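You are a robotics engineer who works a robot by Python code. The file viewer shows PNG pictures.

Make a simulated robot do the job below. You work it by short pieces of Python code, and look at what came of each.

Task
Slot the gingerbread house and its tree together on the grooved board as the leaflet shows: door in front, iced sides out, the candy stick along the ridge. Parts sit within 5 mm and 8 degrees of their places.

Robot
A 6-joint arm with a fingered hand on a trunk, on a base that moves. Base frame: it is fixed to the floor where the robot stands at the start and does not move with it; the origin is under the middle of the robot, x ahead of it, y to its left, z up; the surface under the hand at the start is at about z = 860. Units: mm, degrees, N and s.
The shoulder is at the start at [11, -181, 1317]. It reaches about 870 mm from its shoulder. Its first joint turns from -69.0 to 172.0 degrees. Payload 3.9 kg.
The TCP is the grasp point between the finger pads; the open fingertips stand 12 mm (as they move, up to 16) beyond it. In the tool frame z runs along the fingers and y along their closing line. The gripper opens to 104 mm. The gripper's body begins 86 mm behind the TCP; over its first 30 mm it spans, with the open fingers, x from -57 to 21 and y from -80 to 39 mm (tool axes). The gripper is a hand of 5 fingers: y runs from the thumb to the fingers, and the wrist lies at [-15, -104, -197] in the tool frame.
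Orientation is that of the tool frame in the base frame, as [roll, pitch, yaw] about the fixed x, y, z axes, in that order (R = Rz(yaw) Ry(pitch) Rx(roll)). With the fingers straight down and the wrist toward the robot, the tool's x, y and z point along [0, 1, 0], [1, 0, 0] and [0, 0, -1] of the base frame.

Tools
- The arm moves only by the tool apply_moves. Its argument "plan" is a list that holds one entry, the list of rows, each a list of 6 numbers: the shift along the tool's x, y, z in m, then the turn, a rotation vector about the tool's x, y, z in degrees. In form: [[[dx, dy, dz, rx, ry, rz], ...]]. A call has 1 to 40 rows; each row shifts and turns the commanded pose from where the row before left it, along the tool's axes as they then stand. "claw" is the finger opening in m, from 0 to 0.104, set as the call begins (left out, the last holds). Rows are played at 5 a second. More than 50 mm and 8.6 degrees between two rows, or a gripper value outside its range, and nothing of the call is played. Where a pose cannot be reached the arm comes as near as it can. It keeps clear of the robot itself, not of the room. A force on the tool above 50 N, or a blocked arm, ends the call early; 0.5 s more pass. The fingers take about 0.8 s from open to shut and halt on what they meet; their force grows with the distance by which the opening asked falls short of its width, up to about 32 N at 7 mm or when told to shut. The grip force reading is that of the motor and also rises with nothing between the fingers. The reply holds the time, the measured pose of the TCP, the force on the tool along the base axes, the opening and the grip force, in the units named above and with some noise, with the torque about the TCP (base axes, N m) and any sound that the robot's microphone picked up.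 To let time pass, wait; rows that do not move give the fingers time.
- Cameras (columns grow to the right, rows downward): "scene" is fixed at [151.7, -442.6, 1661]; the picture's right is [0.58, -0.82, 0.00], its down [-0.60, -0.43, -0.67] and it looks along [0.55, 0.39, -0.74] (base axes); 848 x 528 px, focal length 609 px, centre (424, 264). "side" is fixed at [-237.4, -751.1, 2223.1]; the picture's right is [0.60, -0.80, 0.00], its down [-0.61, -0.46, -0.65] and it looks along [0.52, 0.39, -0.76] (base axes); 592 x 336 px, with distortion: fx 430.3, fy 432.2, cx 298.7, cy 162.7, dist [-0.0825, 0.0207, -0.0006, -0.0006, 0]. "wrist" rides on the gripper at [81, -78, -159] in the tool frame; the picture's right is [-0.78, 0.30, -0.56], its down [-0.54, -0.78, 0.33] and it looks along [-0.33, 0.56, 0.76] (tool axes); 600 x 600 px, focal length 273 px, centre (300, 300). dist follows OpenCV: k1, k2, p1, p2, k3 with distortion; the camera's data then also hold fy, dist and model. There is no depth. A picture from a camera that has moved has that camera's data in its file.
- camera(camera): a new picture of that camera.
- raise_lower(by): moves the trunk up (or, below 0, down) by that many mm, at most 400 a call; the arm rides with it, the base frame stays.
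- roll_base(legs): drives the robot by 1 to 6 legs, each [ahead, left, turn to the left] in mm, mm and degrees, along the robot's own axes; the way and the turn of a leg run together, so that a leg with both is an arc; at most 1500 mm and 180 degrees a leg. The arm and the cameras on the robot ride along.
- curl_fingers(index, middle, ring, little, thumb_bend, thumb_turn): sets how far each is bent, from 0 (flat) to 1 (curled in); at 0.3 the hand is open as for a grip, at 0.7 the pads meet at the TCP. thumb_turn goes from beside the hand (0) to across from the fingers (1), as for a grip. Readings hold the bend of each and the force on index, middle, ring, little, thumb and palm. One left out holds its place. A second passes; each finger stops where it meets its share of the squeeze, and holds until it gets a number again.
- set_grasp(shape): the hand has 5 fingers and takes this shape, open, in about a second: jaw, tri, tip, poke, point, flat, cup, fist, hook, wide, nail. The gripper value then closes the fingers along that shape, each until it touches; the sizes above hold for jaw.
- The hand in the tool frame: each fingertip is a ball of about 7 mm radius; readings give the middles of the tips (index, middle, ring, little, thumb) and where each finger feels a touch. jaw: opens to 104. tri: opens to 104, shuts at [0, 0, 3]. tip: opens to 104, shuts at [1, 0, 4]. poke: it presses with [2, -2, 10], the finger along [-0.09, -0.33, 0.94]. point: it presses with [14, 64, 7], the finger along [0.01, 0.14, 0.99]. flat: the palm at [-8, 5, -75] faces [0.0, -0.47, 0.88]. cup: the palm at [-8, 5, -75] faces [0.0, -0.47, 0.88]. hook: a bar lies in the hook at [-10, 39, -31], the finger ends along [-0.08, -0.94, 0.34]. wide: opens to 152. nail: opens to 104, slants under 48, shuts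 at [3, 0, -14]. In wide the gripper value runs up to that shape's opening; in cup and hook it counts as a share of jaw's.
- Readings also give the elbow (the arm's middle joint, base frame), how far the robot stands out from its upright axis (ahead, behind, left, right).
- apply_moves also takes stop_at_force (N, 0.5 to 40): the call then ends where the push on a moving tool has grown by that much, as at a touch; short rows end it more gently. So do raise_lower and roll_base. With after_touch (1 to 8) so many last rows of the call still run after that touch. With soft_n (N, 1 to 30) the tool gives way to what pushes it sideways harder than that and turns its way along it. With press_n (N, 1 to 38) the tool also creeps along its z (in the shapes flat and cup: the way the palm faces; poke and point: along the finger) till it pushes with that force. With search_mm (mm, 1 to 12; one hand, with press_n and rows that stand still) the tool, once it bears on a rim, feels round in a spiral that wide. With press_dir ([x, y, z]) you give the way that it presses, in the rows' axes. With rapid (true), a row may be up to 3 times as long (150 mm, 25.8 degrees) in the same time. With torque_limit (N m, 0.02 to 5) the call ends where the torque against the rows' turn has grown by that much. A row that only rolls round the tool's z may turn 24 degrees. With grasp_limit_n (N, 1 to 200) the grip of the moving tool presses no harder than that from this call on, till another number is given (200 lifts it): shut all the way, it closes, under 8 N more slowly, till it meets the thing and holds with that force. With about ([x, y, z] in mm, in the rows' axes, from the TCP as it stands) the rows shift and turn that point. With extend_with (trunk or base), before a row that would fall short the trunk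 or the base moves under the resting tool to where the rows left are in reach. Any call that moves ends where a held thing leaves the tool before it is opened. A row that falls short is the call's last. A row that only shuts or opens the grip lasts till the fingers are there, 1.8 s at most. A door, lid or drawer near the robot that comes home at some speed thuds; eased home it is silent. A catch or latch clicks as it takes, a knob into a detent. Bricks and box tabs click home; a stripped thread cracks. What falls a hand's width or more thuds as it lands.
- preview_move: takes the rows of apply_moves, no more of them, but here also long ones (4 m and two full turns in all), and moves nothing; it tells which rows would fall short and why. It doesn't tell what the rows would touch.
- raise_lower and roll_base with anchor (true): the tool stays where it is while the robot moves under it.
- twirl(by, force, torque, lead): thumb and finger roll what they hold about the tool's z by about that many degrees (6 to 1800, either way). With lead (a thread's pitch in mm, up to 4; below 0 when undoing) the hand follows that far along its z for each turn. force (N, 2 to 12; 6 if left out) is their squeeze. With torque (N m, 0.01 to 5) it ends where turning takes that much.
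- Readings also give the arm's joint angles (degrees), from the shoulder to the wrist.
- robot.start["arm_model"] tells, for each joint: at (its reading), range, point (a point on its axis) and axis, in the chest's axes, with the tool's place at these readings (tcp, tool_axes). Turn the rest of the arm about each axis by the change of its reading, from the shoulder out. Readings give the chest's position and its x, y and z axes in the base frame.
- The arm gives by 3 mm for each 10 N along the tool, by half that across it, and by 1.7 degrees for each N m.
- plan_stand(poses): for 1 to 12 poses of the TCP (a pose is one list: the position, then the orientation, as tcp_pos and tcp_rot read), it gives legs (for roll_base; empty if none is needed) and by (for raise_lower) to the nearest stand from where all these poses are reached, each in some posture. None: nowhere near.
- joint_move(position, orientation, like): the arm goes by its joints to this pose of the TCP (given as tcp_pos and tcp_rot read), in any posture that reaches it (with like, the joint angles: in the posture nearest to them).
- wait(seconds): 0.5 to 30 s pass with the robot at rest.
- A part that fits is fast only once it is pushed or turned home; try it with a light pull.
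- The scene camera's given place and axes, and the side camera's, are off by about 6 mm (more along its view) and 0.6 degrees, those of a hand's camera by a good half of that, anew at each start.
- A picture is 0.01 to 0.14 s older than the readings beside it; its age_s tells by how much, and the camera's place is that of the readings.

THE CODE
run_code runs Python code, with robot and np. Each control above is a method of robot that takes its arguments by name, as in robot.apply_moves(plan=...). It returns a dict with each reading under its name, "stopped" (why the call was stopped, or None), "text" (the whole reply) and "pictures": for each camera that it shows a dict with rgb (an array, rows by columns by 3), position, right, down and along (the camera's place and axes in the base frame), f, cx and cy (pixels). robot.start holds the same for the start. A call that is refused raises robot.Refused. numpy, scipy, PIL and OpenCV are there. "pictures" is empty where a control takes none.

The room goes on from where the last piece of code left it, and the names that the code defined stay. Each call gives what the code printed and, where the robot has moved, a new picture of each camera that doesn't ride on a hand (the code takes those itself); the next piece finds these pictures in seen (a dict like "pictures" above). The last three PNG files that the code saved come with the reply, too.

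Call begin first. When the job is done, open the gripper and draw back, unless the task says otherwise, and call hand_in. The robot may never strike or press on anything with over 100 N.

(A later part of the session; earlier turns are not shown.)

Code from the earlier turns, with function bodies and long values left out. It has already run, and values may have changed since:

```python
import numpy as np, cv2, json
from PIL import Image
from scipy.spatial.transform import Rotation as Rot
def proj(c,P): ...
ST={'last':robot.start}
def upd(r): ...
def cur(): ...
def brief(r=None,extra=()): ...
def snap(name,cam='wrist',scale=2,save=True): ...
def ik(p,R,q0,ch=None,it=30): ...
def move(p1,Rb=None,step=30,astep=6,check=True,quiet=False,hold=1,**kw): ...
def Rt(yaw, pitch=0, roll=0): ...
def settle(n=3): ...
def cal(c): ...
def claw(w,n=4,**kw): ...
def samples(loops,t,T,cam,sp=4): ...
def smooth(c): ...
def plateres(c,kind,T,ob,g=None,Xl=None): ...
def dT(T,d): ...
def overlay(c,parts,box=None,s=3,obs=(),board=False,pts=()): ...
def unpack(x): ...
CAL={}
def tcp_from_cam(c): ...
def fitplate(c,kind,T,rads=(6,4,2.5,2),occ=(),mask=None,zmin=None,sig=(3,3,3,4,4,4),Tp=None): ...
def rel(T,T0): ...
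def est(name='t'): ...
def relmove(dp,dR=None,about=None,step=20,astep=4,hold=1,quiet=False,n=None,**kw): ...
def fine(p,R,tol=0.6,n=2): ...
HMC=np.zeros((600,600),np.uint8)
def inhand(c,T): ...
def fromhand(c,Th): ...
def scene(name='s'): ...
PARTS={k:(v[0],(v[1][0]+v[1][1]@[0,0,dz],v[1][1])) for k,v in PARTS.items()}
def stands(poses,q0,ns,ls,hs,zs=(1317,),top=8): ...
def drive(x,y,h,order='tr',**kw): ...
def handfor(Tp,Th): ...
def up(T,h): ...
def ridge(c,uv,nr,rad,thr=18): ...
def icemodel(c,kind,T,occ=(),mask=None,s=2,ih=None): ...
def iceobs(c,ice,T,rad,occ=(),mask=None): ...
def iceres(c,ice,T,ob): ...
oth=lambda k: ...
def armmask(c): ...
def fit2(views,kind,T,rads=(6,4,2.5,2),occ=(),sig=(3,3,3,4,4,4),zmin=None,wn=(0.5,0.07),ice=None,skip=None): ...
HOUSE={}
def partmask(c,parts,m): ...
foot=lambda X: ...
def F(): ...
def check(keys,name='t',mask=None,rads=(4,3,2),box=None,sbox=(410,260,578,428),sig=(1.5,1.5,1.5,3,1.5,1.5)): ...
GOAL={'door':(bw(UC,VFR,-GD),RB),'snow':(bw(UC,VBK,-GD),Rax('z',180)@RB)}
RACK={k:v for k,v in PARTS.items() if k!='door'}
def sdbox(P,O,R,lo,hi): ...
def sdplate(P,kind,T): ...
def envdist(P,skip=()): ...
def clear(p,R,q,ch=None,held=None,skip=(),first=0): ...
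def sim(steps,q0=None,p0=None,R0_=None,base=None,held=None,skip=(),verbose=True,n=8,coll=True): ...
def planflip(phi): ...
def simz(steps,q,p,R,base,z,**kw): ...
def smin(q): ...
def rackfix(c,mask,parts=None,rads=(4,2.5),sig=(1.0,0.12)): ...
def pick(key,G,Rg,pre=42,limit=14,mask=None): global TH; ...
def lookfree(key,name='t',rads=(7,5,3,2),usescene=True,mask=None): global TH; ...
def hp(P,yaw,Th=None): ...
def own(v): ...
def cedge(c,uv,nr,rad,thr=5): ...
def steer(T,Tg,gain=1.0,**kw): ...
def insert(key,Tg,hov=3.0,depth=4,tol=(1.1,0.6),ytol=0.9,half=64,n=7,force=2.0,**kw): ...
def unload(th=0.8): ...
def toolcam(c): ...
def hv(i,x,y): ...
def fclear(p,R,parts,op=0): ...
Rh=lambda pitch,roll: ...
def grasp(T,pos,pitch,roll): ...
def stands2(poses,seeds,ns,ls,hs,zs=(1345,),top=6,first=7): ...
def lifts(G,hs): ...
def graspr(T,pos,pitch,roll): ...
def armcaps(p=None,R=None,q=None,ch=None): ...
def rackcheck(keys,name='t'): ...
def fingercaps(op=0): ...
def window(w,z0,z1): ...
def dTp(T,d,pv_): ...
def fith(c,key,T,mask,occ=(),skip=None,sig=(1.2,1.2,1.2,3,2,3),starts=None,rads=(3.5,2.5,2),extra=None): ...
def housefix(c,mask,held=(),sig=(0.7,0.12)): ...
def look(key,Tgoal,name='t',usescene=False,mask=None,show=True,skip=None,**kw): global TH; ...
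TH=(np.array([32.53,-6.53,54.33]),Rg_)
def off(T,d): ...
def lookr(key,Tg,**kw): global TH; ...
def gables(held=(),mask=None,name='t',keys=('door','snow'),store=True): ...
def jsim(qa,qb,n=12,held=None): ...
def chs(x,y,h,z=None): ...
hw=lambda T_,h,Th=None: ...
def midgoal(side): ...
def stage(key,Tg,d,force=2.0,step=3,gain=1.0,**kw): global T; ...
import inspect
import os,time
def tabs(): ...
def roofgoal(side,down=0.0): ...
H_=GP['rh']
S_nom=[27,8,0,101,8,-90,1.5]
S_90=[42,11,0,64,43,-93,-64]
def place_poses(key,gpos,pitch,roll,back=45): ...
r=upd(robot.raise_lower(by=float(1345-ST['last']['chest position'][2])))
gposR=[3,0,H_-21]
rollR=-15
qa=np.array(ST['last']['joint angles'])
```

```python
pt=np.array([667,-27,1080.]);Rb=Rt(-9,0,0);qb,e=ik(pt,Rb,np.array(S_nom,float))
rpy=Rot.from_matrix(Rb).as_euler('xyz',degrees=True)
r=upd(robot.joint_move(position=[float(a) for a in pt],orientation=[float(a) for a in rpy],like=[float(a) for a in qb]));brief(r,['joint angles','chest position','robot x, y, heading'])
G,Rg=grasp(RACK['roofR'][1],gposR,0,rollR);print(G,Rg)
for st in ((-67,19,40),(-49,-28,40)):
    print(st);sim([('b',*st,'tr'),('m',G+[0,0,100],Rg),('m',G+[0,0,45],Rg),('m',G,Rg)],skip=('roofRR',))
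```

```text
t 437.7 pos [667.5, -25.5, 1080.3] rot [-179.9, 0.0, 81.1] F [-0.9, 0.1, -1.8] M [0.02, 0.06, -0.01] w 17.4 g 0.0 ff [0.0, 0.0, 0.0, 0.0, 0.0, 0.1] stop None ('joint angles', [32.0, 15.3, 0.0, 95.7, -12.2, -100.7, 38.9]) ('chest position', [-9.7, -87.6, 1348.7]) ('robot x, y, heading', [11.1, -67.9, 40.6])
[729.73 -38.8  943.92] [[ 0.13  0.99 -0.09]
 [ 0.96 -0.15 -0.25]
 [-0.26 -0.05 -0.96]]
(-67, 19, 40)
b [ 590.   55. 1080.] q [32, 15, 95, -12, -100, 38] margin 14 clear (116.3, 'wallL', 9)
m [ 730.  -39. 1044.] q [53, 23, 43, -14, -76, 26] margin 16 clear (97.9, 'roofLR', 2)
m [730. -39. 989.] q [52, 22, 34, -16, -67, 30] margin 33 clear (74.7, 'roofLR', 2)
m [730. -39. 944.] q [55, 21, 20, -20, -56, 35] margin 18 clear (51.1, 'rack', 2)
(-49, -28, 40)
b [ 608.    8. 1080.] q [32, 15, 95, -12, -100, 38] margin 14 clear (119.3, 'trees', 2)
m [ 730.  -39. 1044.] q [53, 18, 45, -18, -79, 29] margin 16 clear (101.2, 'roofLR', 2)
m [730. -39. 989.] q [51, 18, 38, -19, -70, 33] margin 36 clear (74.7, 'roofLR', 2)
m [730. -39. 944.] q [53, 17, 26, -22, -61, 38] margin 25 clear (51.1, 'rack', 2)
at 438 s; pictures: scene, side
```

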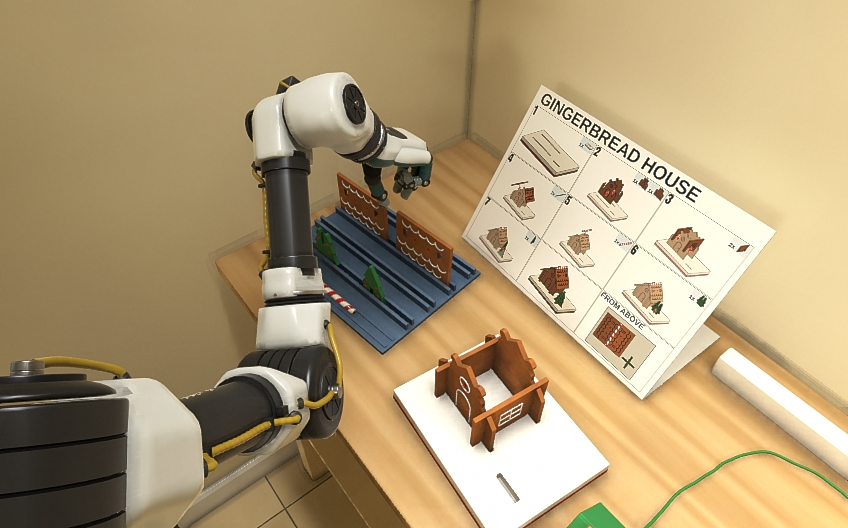

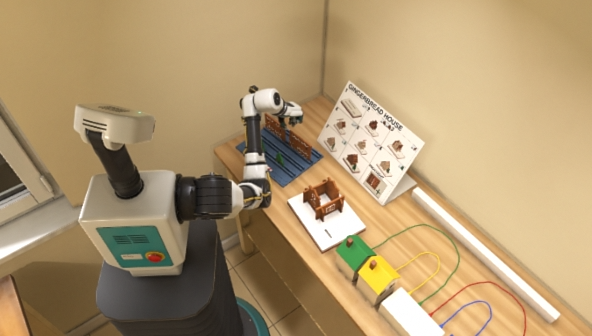

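```python
drive(-40,-32,40,'tr')
move(G+[0,0,100],Rg,stop_at_force=8);claw(26,3);move(G+[0,0,45],Rg,stop_at_force=5,step=15);settle(1)
print(rel(RACK['roofR'][1],PARTS['roofR'][1]))
rackcheck(['roofR'])
c=snap('w')
```

```text
t 439.7 pos [616.9, 1.7, 1079.2] rot [180.0, -0.1, 80.3] F [-0.5, -0.5, -0.4] M [0.01, 0.03, -0.01] w 17.4 g 0.1 ff [0.0, 0.0, 0.0, 0.0, 0.0, 0.0] stop None ('robot x, y, heading', [-43.8, -30.8, 39.7]) ('joint angles', [31.9, 15.3, 0.0, 95.8, -12.3, -100.6, 39.0]) ('elbow', [284.7, -104.7, 1094.1])
t 445.7 pos [726.9, -38.0, 1045.1] rot [-176.8, 15.1, 82.3] F [0.4, 0.7, -0.9] M [0.01, -0.01, -0.01] w 17.4 g 0.1 ff [0.0, 0.1, 0.0, 0.1, 0.0, 0.0] stop None ('joint angles', [50.9, 18.0, 0.0, 51.6, -19.0, -82.6, 29.7])
t 449.4 pos [730.3, -37.3, 986.2] rot [-176.7, 15.0, 82.3] F [0.3, -0.1, -0.1] M [0.02, 0.0, 0.03] w 24.9 g 0.1 ff [0.0, 0.0, 0.1, 0.0, 0.0, 0.1] stop None ('joint angles', [49.4, 17.0, 0.0, 43.3, -20.3, -73.9, 34.0])
[-0.14 -0.59  0.27 -3.49  0.01  0.11]
roofR [ 0.12 -1.02  0.74 -3.61 -0.   -0.  ] [(99, 0.15), (82, 0.13), (78, 0.11), (77, 0.09)]
at 450 s; pictures: scene, side, a.png, w.png
```

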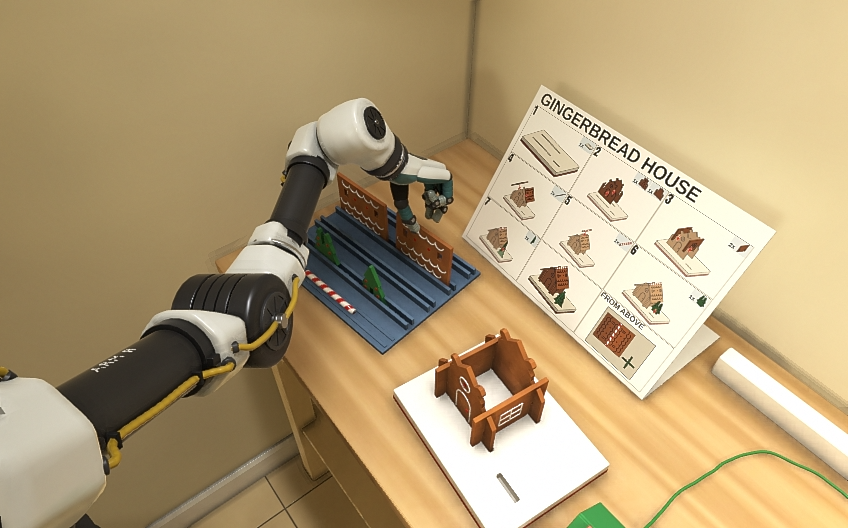

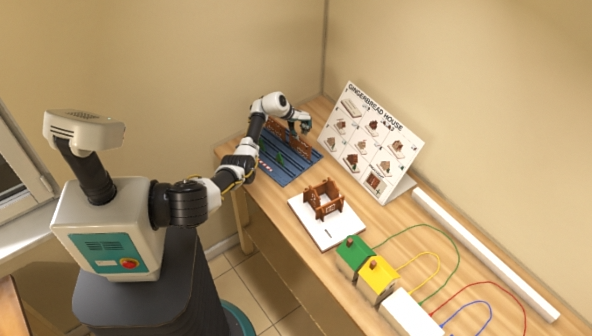

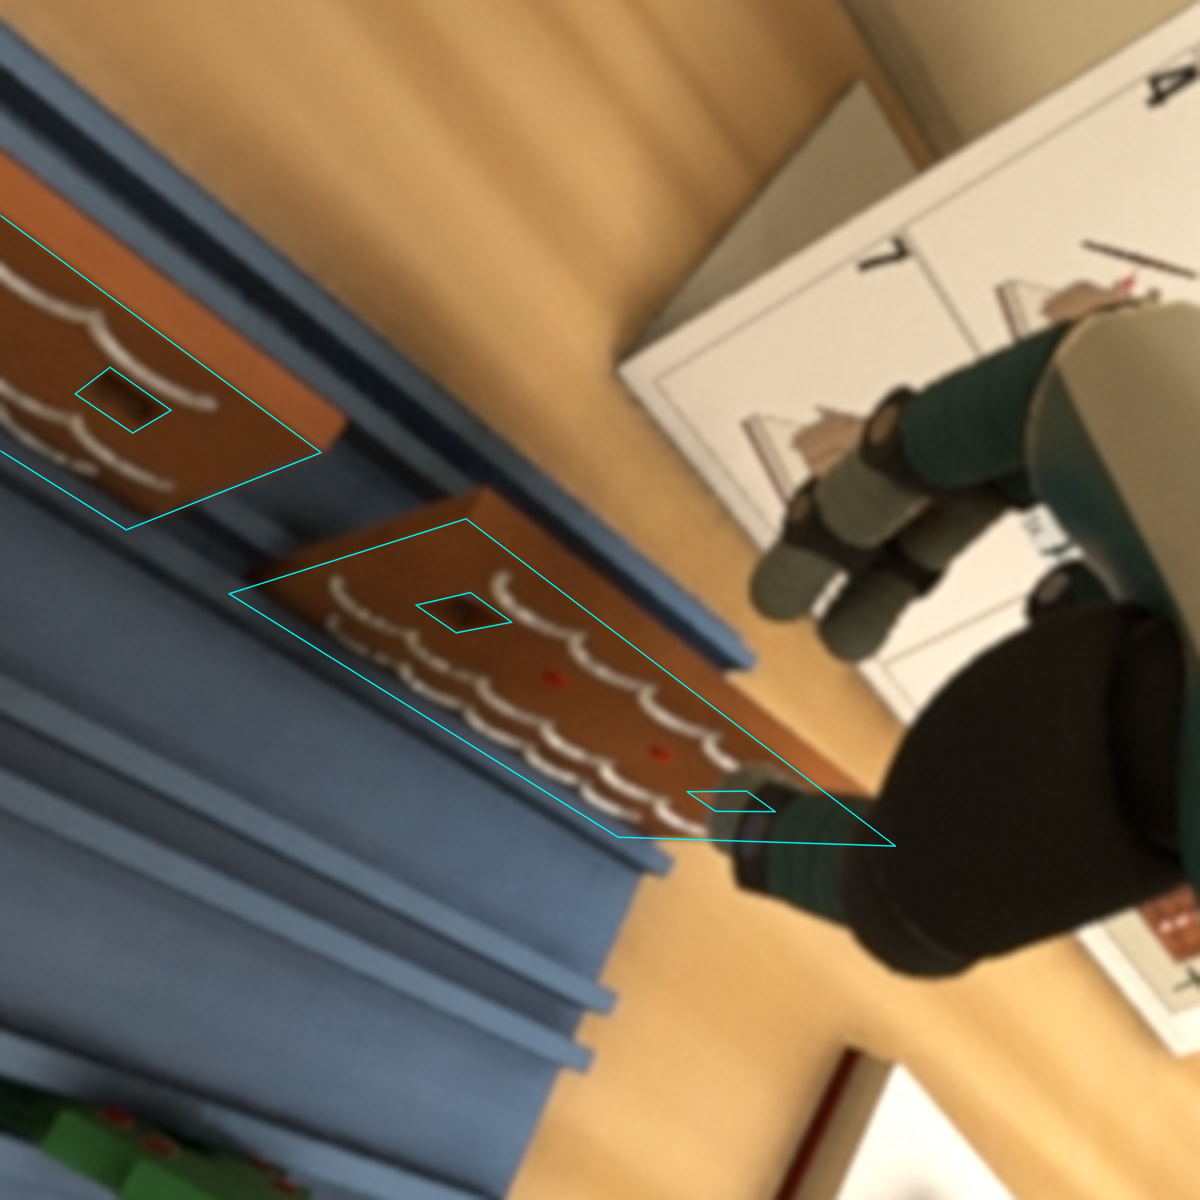

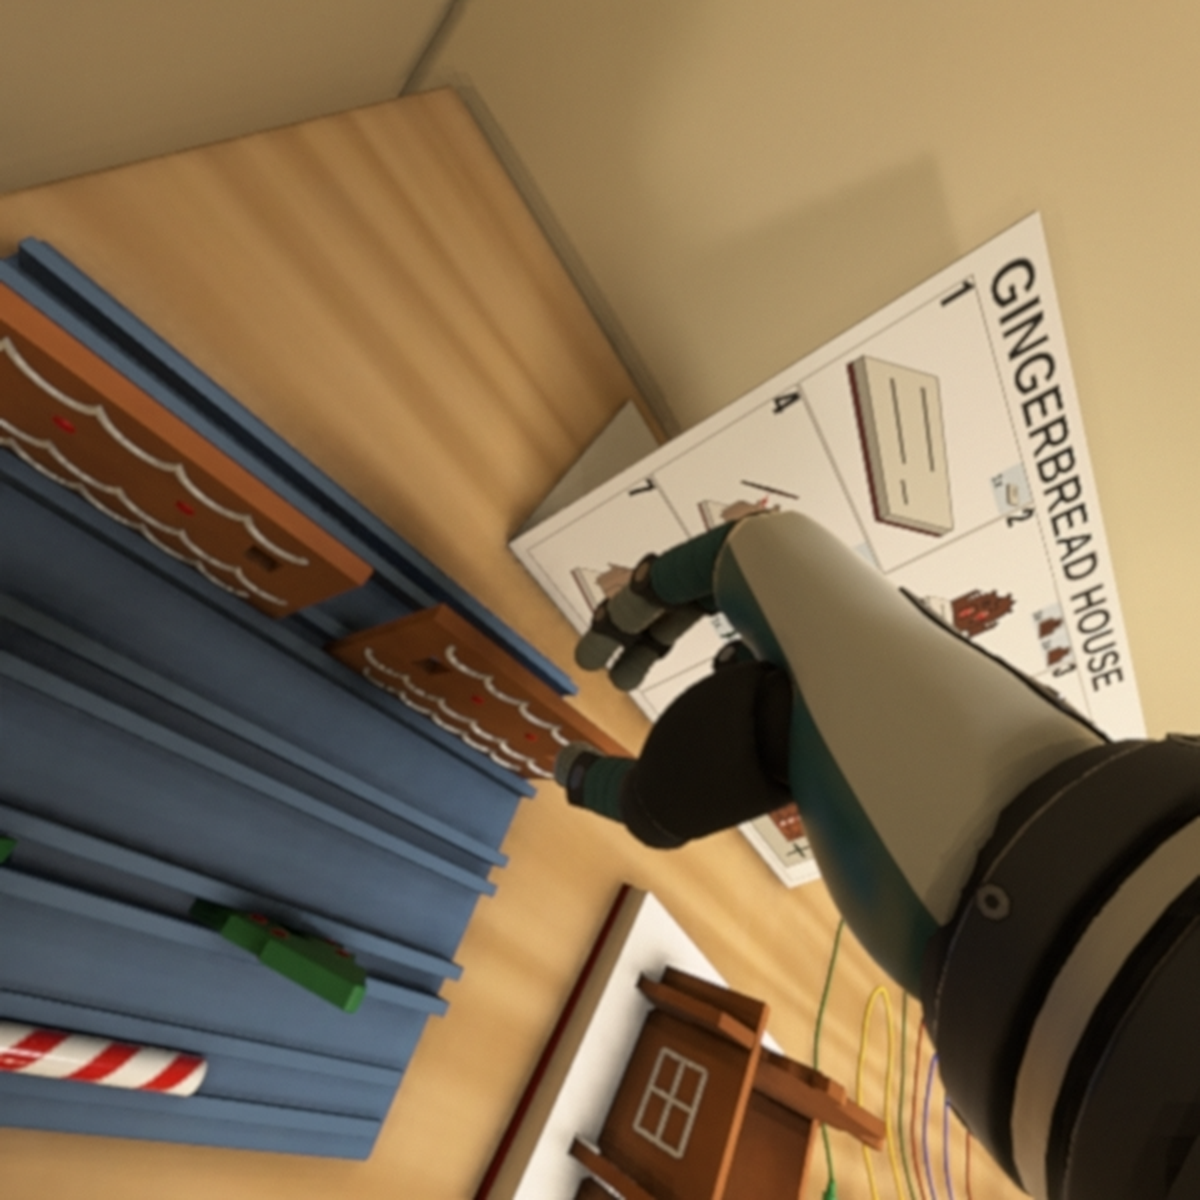

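```python
gposR=[3,1.3,H_-21]
G,Rg=grasp(RACK['roofR'][1],gposR,1.5,rollR)
ok=pick('roofR',G,Rg,pre=45,limit=18)
if ok:
    print(F())
    r=relmove(RACK['roofR'][1][1]@[0,0,22],step=4,stop_at_force=5);print(F())
    if not r['stopped']:
        del RACK['roofR']
        r=relmove([0,0,60],step=15,stop_at_force=5);settle(1)
        T=lookfree('roofR');print(TH)
```

```text
hover err [ 1.22 -3.36  1.49] [-0.13 -1.29 -0.11]
t 453.2 pos [732.1, -40.5, 943.1] rot [-178.2, 14.7, 82.0] F [-0.2, 0.3, 0.4] M [-0.04, -0.04, 0.02] w 24.9 g 0.0 ff [0.1, 0.1, 0.0, 0.1, 0.0, 0.0] stop None
grip err [-1.72  0.19  0.7 ] [-0.27  0.08 -0.19]
t 457.5 pos [730.7, -39.9, 944.2] rot [-178.2, 14.7, 81.9] F [0.1, 1.6, -1.1] M [0.03, -0.01, -0.01] w 0.4 g 18.1 ff [10.0, 7.3, 0.0, 0.1, 18.0, 0.0] stop None ('fingertips', [[7.5, 7.3, 4.5], [-9.6, 6.8, 2.2], [-25.8, -5.2, -65.2], [-36.5, -6.5, -70.2], [0.6, -8.3, 3.5]]) ('touch', [[7.5, 1.3, 5.5], [-9.7, 1.4, 3.2], None, None, [-0.4, -5.1, 2.9]])
F [-0.26, 0.42, -0.03]
[-0.87  0.93  0.1 ]
t 459.8 pos [732.4, -40.6, 965.5] rot [-178.2, 14.8, 81.9] F [0.2, -0.4, -1.4] M [0.01, 0.03, -0.01] w 0.0 g 17.7 ff [8.8, 8.8, 0.0, 0.0, 17.6, 0.0] stop None
[-0.12  0.32 -0.65]
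t 463.1 pos [732.6, -41.6, 1027.2] rot [-178.2, 14.8, 81.9] F [0.6, -0.9, -0.3] M [-0.01, 0.01, -0.01] w 0.0 g 18.1 ff [8.9, 8.4, 0.0, 0.0, 17.2, 0.1] stop None
fit [(92, 0.21), (99, 0.22), (43, 0.45), (57, 0.13)] slip [-6.86 -6.08 10.74 -0.13 -1.61  4.53] cam [ 0.48  0.07 16.74 -0.06 -1.51 -0.12]
(array([26.58, -9.1 , 61.18]), array([[-0.97,  0.08, -0.23],
       [ 0.08,  1.  ,  0.03],
       [ 0.23,  0.01, -0.97]]))
at 464 s; pictures: scene, side, a.png
```

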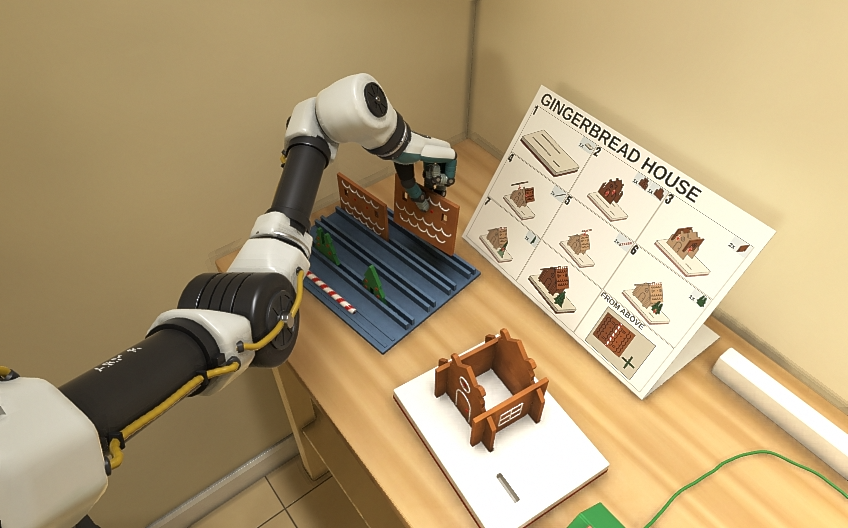

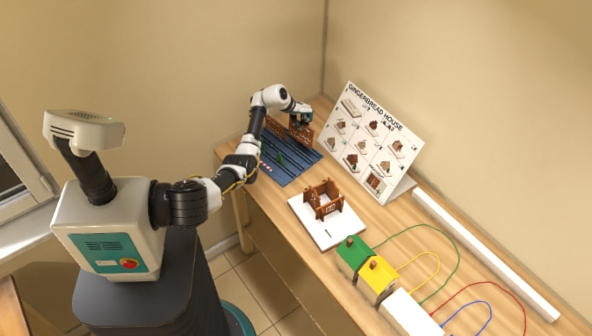

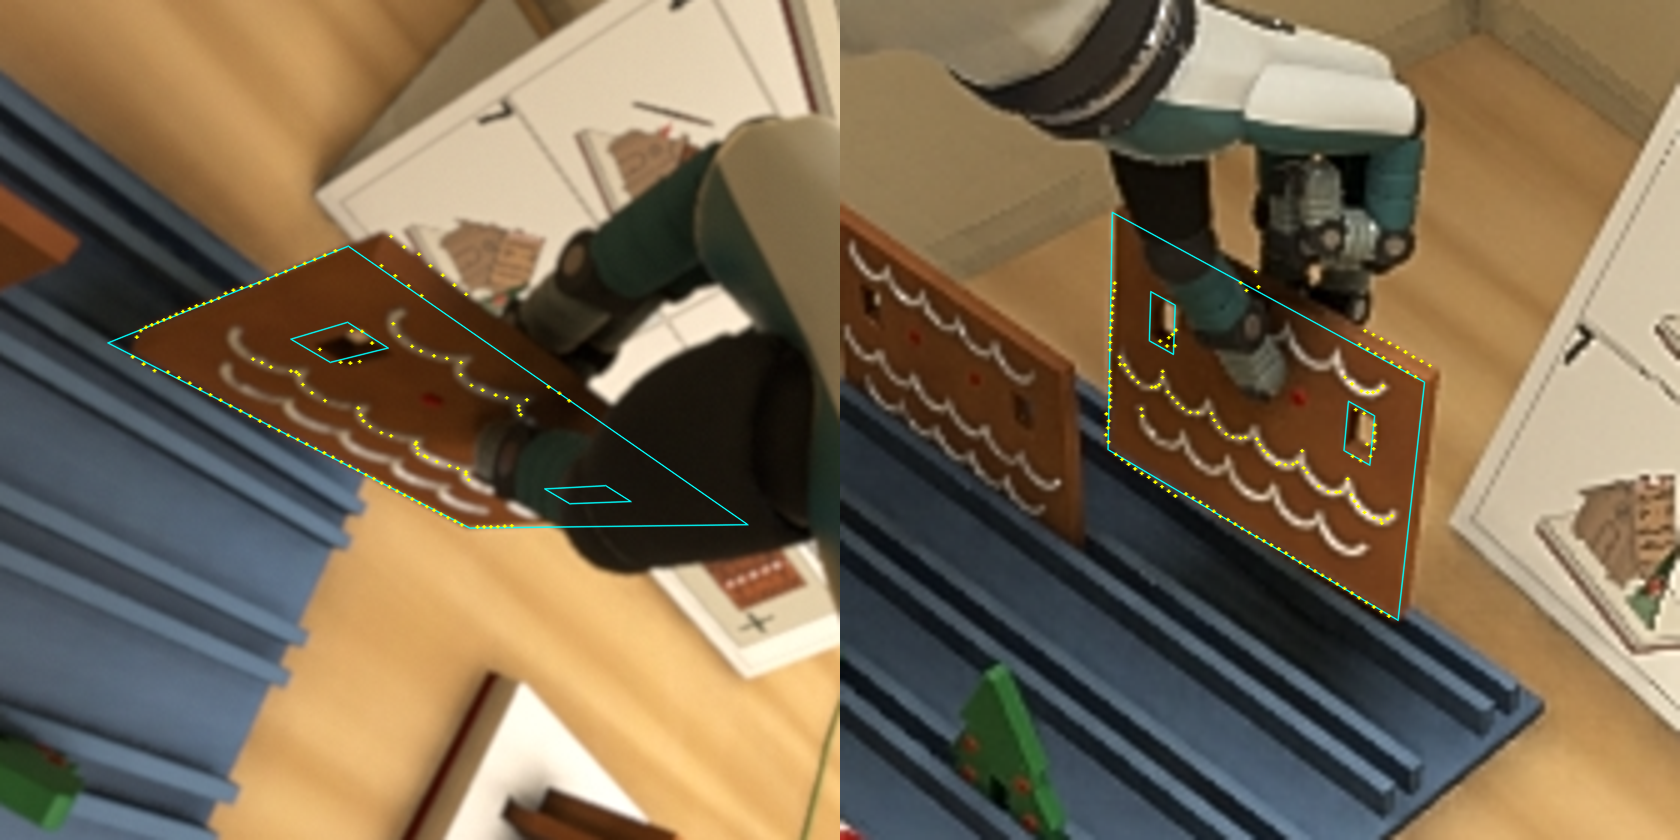

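```python
Gn,Rn=grasp((np.zeros(3),np.eye(3)),gposR,1.5,rollR);THnom=(-Rn.T@Gn,Rn.T);print(THnom)
c=cal(snap('t',save=False));cs=scene();T0=fromhand(c,THnom);print(tcp_from_cam(c),cur(),T0[0])
def show2(c,cs,items,ctr,obs=None,w=280,ws=168,name='a.png'):
    uv=proj(c,ctr)[0];x0=int(np.clip(uv[0]-w/2,0,600-w));y0=int(np.clip(uv[1]-w/2,0,600-w));k=int(round(840/w))
    a=overlay(c,items,(x0,y0,x0+w,y0+w),k,obs[:1] if obs else None) if obs else overlay(c,items,(x0,y0,x0+w,y0+w),k)
    uv=proj(cs,ctr)[0];x0=int(np.clip(uv[0]-ws/2,0,848-ws));y0=int(np.clip(uv[1]-ws/2,0,528-ws));k=int(round(840/ws))
    b=overlay(cs,items,(x0,y0,x0+ws,y0+ws),k,obs[1:]) if obs and len(obs)>1 else overlay(cs,items,(x0,y0,x0+ws,y0+ws),k)
    h=min(len(a),len(b));Image.fromarray(np.hstack([a[:h],b[:h]])).save(name)
show2(c,cs,[('roof',T0),RACK['roofL']],T0[0]+T0[1]@[0,0,45])
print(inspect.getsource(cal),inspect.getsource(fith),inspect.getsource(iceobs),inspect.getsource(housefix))
```

```text
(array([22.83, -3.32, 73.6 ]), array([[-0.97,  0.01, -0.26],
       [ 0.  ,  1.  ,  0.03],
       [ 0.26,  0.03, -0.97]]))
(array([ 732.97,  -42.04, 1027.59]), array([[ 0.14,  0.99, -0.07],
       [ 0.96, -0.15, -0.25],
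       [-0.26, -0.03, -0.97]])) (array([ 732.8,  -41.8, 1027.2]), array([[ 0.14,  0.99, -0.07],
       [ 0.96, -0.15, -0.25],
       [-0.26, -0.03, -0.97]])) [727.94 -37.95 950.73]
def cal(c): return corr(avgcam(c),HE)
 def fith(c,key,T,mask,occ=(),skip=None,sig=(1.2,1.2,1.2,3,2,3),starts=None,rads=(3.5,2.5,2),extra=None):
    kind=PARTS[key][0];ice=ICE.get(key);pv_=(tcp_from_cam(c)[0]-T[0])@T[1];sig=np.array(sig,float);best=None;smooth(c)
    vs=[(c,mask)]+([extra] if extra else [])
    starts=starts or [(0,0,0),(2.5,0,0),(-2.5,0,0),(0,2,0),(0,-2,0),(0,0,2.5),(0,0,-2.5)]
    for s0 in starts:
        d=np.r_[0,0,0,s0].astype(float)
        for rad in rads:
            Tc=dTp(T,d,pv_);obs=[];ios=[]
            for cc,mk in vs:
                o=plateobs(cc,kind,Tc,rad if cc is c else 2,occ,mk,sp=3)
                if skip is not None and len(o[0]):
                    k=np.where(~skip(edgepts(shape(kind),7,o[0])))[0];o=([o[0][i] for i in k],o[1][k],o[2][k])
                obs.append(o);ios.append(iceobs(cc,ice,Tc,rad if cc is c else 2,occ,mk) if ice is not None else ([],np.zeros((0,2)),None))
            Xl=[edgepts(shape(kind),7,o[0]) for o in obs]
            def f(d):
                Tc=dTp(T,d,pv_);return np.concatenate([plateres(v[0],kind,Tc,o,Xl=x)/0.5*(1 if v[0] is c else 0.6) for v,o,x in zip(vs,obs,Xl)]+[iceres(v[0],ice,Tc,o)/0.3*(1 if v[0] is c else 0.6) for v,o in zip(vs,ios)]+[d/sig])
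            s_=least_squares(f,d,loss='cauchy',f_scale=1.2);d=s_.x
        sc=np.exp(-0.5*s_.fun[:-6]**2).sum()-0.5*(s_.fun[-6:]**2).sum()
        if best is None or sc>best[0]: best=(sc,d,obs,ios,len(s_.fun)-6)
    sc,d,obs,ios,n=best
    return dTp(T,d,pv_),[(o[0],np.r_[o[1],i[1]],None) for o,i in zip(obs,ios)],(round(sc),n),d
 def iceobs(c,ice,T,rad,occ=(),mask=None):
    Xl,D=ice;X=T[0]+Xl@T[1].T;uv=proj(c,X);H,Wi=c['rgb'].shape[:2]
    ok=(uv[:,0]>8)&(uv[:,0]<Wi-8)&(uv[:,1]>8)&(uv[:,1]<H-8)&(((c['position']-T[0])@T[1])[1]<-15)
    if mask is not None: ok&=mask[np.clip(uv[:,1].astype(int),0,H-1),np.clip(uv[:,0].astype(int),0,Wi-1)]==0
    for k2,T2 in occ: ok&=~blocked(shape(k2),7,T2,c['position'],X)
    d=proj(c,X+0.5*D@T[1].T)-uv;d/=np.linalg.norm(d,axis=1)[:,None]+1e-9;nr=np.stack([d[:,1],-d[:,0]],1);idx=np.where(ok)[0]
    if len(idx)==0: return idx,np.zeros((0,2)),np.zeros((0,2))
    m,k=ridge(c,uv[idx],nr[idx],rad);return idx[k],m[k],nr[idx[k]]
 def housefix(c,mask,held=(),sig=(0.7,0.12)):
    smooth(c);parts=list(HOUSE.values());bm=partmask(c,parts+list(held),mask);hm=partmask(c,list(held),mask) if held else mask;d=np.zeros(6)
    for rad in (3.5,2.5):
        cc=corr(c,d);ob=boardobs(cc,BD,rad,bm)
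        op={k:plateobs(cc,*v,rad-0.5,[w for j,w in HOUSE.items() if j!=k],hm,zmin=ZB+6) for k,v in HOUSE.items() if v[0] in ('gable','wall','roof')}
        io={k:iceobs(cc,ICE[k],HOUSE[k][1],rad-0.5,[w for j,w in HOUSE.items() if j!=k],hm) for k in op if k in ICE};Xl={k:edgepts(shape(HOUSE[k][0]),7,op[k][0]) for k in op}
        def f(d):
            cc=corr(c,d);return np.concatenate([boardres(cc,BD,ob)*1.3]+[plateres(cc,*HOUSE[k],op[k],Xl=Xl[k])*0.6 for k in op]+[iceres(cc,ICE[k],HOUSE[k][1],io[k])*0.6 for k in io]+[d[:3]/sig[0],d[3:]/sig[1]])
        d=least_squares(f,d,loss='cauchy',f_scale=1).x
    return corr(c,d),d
at 464 s; pictures: a.png
```

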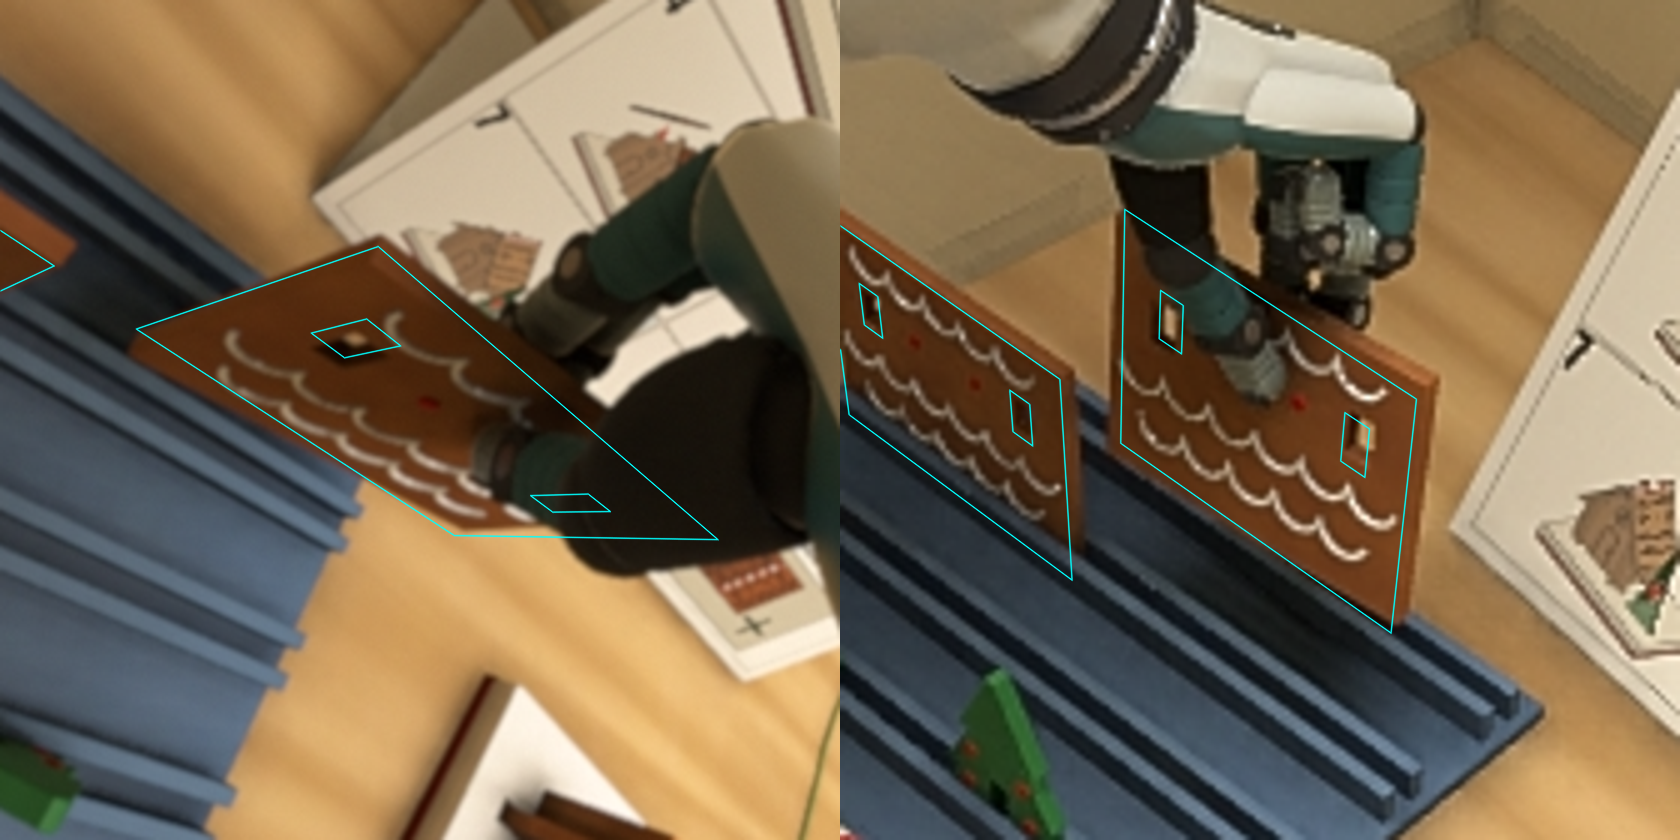

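```python
def lookm(key,Th0,name='t',usescene=True,rng=(-6,-3,0,3,6),occ=(),sig=(1.0,1.0,1.0,4,3,5),fix=None,w=280,ws=168):
    global TH
    kind=PARTS[key][0];c=cal(snap(name,save=False));cs=scene();am=armmask(cs)
    if fix=='house': c,d=housefix(c,HMC,[(kind,fromhand(c,Th0))]);print('camfix',d)
    if fix=='rack': c,d=rackfix(c,partmask(c,[(kind,fromhand(c,Th0))],HMC));print('camfix',d)
    CAL[name]=c
    st=[(a,0,b) for a in rng for b in rng]
    T,obs,q_,dd=fith(c,key,fromhand(c,Th0),HMC,occ,None,sig=sig,starts=st,extra=(cs,am) if usescene else None)
    TH=inhand(c,T);print('fit',q_,'slip',dd)
    show2(c,cs,[(kind,T)]+list(occ),T[0]+T[1]@[0,0,45],obs,w,ws)
    return T
t0=time.time();T=lookm('roofR',THnom);print(TH,time.time()-t0)
```

```text
fit (245, 321) slip [-0.48 -0.04  0.68 -1.66 -0.9   4.45]
(array([21.73, -5.75, 73.09]), array([[-0.97,  0.09, -0.24],
       [ 0.08,  1.  ,  0.05],
       [ 0.25,  0.03, -0.97]])) 12.287709951400757
at 464 s; pictures: a.png
```

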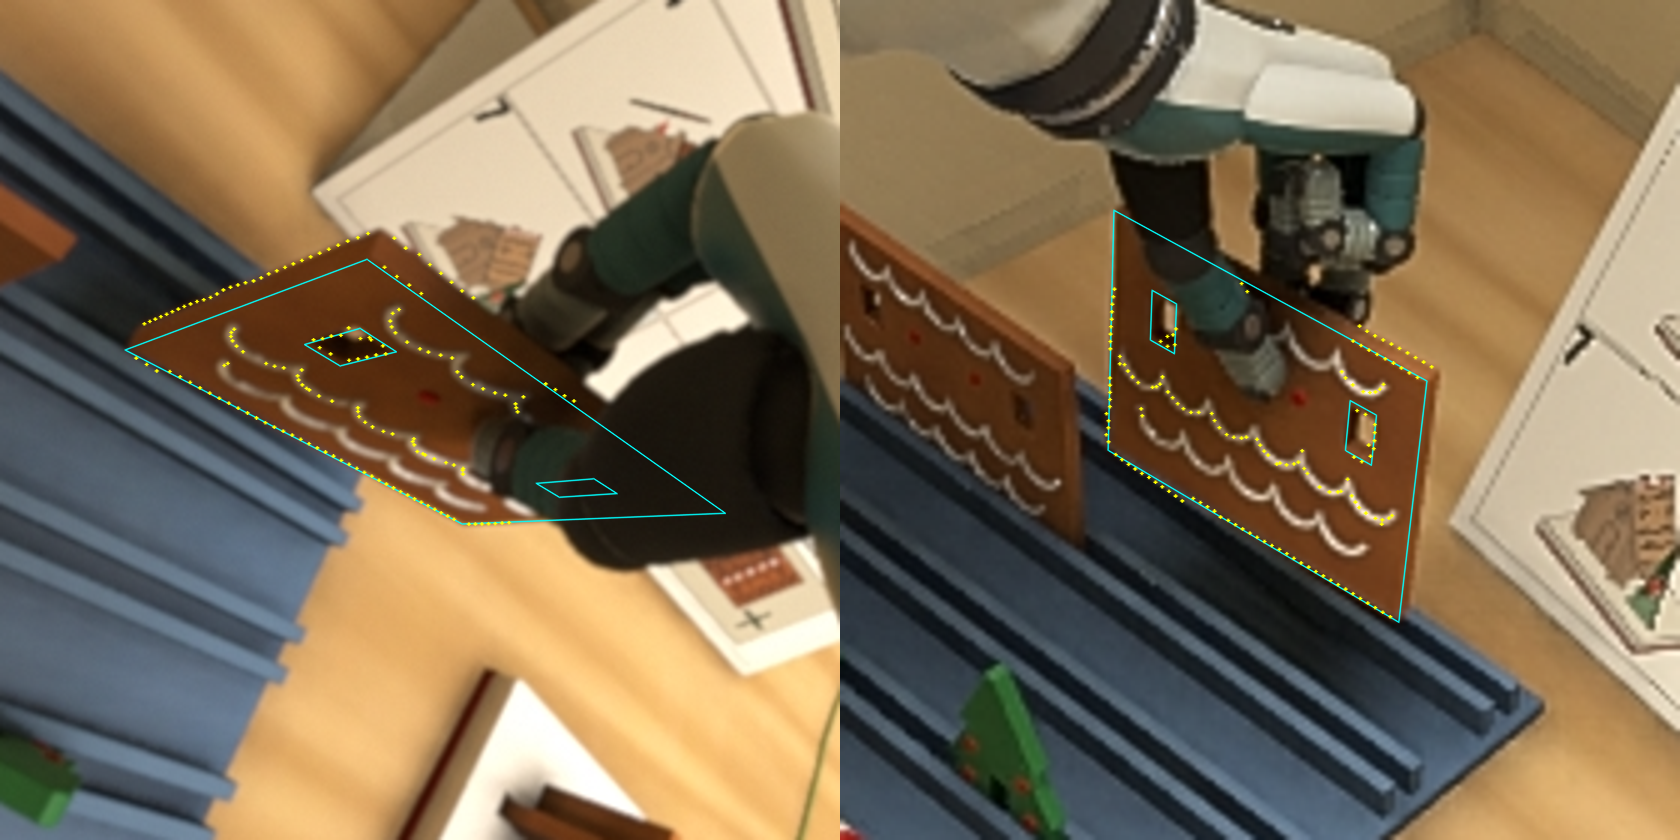

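```python
THref=TH;Tg=GOAL['roofR'];G,Rg=handfor(Tg,TH);print(fclear(G,Rg,HOUSE),fclear(G,Rg,HOUSE,10))
poses=[handfor(off(Tg,[0,-d,0]),TH) for d in (50,20,0)]+[(G-Rg[:,2]*45,Rg)]
o=stands2(poses,[S_90],(-160,-130,-100,-70,-40),(-120,-80,-40,0,40),(-10,0,10,20,30),zs=(1345,),top=6)
p,R=cur();print(p)
hv=handfor(up(off(Tg,[0,-45,0]),25),TH);print(hv[0])
mid=(np.array([640,-150,1090.]),Rt(20,-10,-15))
for st in ((-118,-50,10),(-147,-42,20),(-165,5,30)):
    print(st);sim([('m',p+[-20,0,50],R),('b',*st,'tr'),('m',*mid),('m',*hv),('m',*poses[1]),('m',*poses[2])],held=('roof',TH))
```

```text
(8.6, 'snow', 3) (8.6, 'snow', 3)
(24, -160, 0, 30, 1345, (-154, 43), [50, 33, 45, 9, -90, -66]) (45.7, 'doorH', 7)
(24, -160, 40, 30, 1345, (-143, 82), [46, 38, 49, 14, -91, -67]) (45.7, 'doorH', 7)
(23, -130, -40, 20, 1345, (-136, -3), [58, 16, 39, -2, -88, -65]) (45.7, 'doorH', 7)
(23, -100, -40, 10, 1345, (-107, -11), [61, 4, 36, -9, -87, -65]) (45.7, 'doorH', 7)
(22, -130, 0, 20, 1345, (-125, 35), [54, 20, 45, 1, -91, -67]) (45.7, 'doorH', 7)
(22, -130, 40, 20, 1345, (-114, 74), [51, 24, 50, 5, -92, -69]) (45.7, 'doorH', 7)
[ 732.8  -41.8 1027.2]
[ 550.7  -311.31 1046.11]
(-118, -50, 10)
m [ 713.  -42. 1077.] q [48, 18, 61, -18, -88, 27] margin 26 clear (24.7, 'roofLR', 99)
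b [ 534. -434. 1077.] q [48, 18, 61, -18, -88, 27] margin 26 clear (-5.0, 'decor', 99)
m [ 640. -150. 1090.] q [68, -1, 31, -12, -71, -6] margin -999 clear (4.9, 'decor', 99)
(-147, -42, 20)
m [ 713.  -42. 1077.] q [48, 18, 61, -18, -88, 27] margin 26 clear (24.7, 'roofLR', 99)
b [ 562. -307. 1077.] q [48, 18, 61, -18, -88, 27] margin 26 clear (27.4, 'snowH', 99)
m [ 640. -150. 1090.] q [68, 9, 31, -8, -71, -7] margin -999 clear (8.7, 'snowH', 99)
(-165, 5, 30)
m [ 713.  -42. 1077.] q [48, 18, 61, -18, -88, 27] margin 26 clear (24.7, 'roofLR', 99)
b [ 579. -133. 1077.] q [48, 18, 61, -18, -88, 27] margin 26 clear (30.1, 'doorH', 99)
m [ 640. -150. 1090.] q [65, 24, 34, 3, -73, -16] margin 28 clear (32.9, 'doorH', 99)
m [ 551. -311. 1046.] q [50, 36, 48, 12, -93, -67] margin 21 clear (-0.9, 'doorH', 99)
m [ 558. -295. 1003.] q [51, 33, 39, 9, -85, -67] margin 22 clear (13.8, 'snowH', 3)
m [ 563. -282.  989.] q [55, 31, 32, 6, -81, -67] margin 30 clear (4.6, 'snowH', 99)
at 464 s; pictures: none, as the robot has not moved
```

```python
hv=handfor(up(off(Tg,[0,-45,0]),40),TH);hv2=handfor(off(Tg,[0,-45,0]),TH)
for mid in ((np.array([600,-170,1115.]),Rt(20,-15,-15)),(np.array([590,-220,1110.]),Rt(35,-25,-15))):
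  for st in ((-154,43,30),(-143,82,30),(-125,35,20)):
    print(st,mid[0]);sim([('m',p+[-40,0,85],R),('b',*st,'tr'),('m',*mid),('m',*hv),('m',*hv2),('m',*poses[1])],held=('roof',TH))
```

```text
(-154, 43, 30) [ 600. -170. 1115.]
m [ 693.  -42. 1112.] q [47, 18, 69, -18, -96, 25] margin 19 clear (25.5, 'roofLR', 99)
b [ 570.  -92. 1112.] q [47, 18, 69, -18, -96, 25] margin 19 clear (80.3, 'doorH', 99)
m [ 600. -170. 1115.] q [55, 32, 57, 11, -91, -17] margin 19 clear (49.1, 'snowH', 99)
m [ 551. -311. 1061.] q [47, 41, 52, 17, -95, -68] margin 19 clear (15.3, 'doorH', 99)
m [ 551. -311. 1021.] q [44, 40, 49, 17, -90, -68] margin 20 clear (21.1, 'doorH', 4)
m [ 558. -295. 1003.] q [47, 37, 44, 14, -86, -68] margin 25 clear (13.8, 'snowH', 3)
(-143, 82, 30) [ 600. -170. 1115.]
m [ 693.  -42. 1112.] q [47, 18, 69, -18, -96, 25] margin 19 clear (25.5, 'roofLR', 99)
b [ 581.  -53. 1112.] q [47, 18, 69, -18, -96, 25] margin 19 clear (68.2, 'wallL', 9)
m [ 600. -170. 1115.] q [50, 38, 62, 17, -92, -17] margin 19 clear (49.1, 'snowH', 99)
m [ 551. -311. 1061.] q [43, 46, 54, 22, -95, -69] margin 20 clear (15.3, 'doorH', 99)
m [ 551. -311. 1021.] q [41, 45, 50, 22, -89, -69] margin 21 clear (21.1, 'doorH', 4)
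m [ 558. -295. 1003.] q [43, 42, 46, 19, -86, -70] margin 26 clear (13.8, 'snowH', 3)
(-125, 35, 20) [ 600. -170. 1115.]
m [ 693.  -42. 1112.] q [47, 18, 69, -18, -96, 25] margin 19 clear (25.5, 'roofLR', 99)
b [ 565. -224. 1112.] q [47, 18, 69, -18, -96, 25] margin 19 clear (30.7, 'doorH', 99)
m [ 600. -170. 1115.] q [58, 18, 57, 3, -91, -19] margin 20 clear (33.3, 'doorH', 99)
m [ 551. -311. 1061.] q [52, 27, 53, 6, -97, -71] margin 17 clear (15.3, 'doorH', 99)
m [ 551. -311. 1021.] q [50, 27, 50, 7, -92, -70] margin 18 clear (21.1, 'doorH', 4)
m [ 558. -295. 1003.] q [51, 24, 45, 4, -88, -70] margin 23 clear (13.8, 'snowH', 3)
(-154, 43, 30) [ 590. -220. 1110.]
m [ 693.  -42. 1112.] q [47, 18, 69, -18, -96, 25] margin 19 clear (25.5, 'roofLR', 99)
b [ 570.  -92. 1112.] q [47, 18, 69, -18, -96, 25] margin 19 clear (80.3, 'doorH', 99)
m [ 590. -220. 1110.] q [61, 35, 45, 13, -93, -39] margin 19 clear (35.1, 'snowH', 99)
m [ 551. -311. 1061.] q [47, 41, 52, 17, -95, -68] margin 19 clear (26.8, 'doorH', 99)
m [ 551. -311. 1021.] q [44, 40, 49, 17, -90, -68] margin 20 clear (21.1, 'doorH', 4)
m [ 558. -295. 1003.] q [47, 37, 44, 14, -86, -68] margin 25 clear (13.8, 'snowH', 3)
(-143, 82, 30) [ 590. -220. 1110.]
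m [ 693.  -42. 1112.] q [47, 18, 69, -18, -96, 25] margin 19 clear (25.5, 'roofLR', 99)
b [ 581.  -53. 1112.] q [47, 18, 69, -18, -96, 25] margin 19 clear (68.2, 'wallL', 9)
m [ 590. -220. 1110.] q [57, 40, 49, 18, -94, -40] margin 19 clear (35.1, 'snowH', 99)
m [ 551. -311. 1061.] q [43, 46, 54, 22, -95, -69] margin 20 clear (26.8, 'doorH', 99)
m [ 551. -311. 1021.] q [41, 45, 50, 22, -89, -69] margin 21 clear (21.1, 'doorH', 4)
m [ 558. -295. 1003.] q [43, 42, 46, 19, -86, -70] margin 26 clear (13.8, 'snowH', 3)
(-125, 35, 20) [ 590. -220. 1110.]
m [ 693.  -42. 1112.] q [47, 18, 69, -18, -96, 25] margin 19 clear (25.5, 'roofLR', 99)
b [ 565. -224. 1112.] q [47, 18, 69, -18, -96, 25] margin 19 clear (30.7, 'doorH', 99)
m [ 590. -220. 1110.] q [64, 22, 46, 6, -94, -39] margin 19 clear (33.2, 'doorH', 99)
m [ 551. -311. 1061.] q [52, 27, 53, 6, -97, -71] margin 17 clear (26.8, 'doorH', 99)
m [ 551. -311. 1021.] q [50, 27, 50, 7, -92, -70] margin 18 clear (21.1, 'doorH', 4)
m [ 558. -295. 1003.] q [51, 24, 45, 4, -88, -70] margin 23 clear (13.8, 'snowH', 3)
at 464 s; pictures: none, as the robot has not moved
```

```python
claw(0,3,grasp_limit_n=24)
move(p+[0,0,30],R,stop_at_force=5,quiet=True,hold=0);move(p+[-40,0,85],R,stop_at_force=5)
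drive(-154,43,30,'tr')
mid=(np.array([590,-220,1110.]),Rt(35,-25,-15))
r=move(*mid,stop_at_force=5,astep=4)
if not r['stopped']: r=move(*hv,stop_at_force=4,astep=4)
settle(1)
T=lookm('roofR',THref,occ=list(HOUSE.values()),fix='house',rng=(-4,0,4));print(rel(T,Tg))
```

```text
t 469.6 pos [693.8, -41.6, 1114.3] rot [-178.2, 14.8, 81.9] F [-0.5, -0.3, -0.2] M [0.02, 0.0, 0.0] w 0.0 g 23.6 ff [12.1, 12.4, 0.0, 0.1, 24.4, 0.1] stop None ('joint angles', [48.1, 18.5, 0.0, 70.4, -18.7, -96.9, 25.5])
t 472.2 pos [568.2, -89.8, 1113.0] rot [-178.3, 14.8, 72.2] F [0.0, -0.2, -1.3] M [-0.02, -0.01, 0.0] w 0.0 g 24.1 ff [10.5, 13.5, 0.0, 0.0, 23.8, 0.0] stop None ('robot x, y, heading', [-155.5, 40.4, 30.1]) ('joint angles', [48.1, 18.5, 0.0, 70.4, -18.7, -96.9, 25.5]) ('elbow', [219.6, -71.5, 1160.9])
t 477.9 pos [591.0, -220.3, 1110.1] rot [-154.3, 13.4, 131.8] F [0.2, 0.7, -1.8] M [0.0, 0.02, 0.01] w 0.0 g 23.8 ff [11.0, 10.6, 0.0, 0.0, 21.4, 0.1] stop None ('joint angles', [61.7, 35.4, 0.0, 45.7, 13.5, -93.9, -39.5])
t 482.9 pos [552.5, -311.0, 1061.2] rot [-136.9, 13.5, 162.6] F [-0.2, -0.5, 0.1] M [-0.02, -0.01, -0.02] w 0.0 g 23.7 ff [14.3, 8.8, 0.1, 0.0, 22.8, 0.0] stop None ('joint angles', [47.6, 41.4, 0.0, 53.3, 16.6, -96.5, -68.6])
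camfix [ 1.08 -0.16 -0.69 -0.01  0.02 -0.12]
fit (252, 358) slip [-2.05 -0.42 -1.07  1.57  4.25 -7.52]
[ -7.13 -70.1   29.25   1.56   4.37  -7.48]
at 483 s; pictures: scene, side, a.png
```

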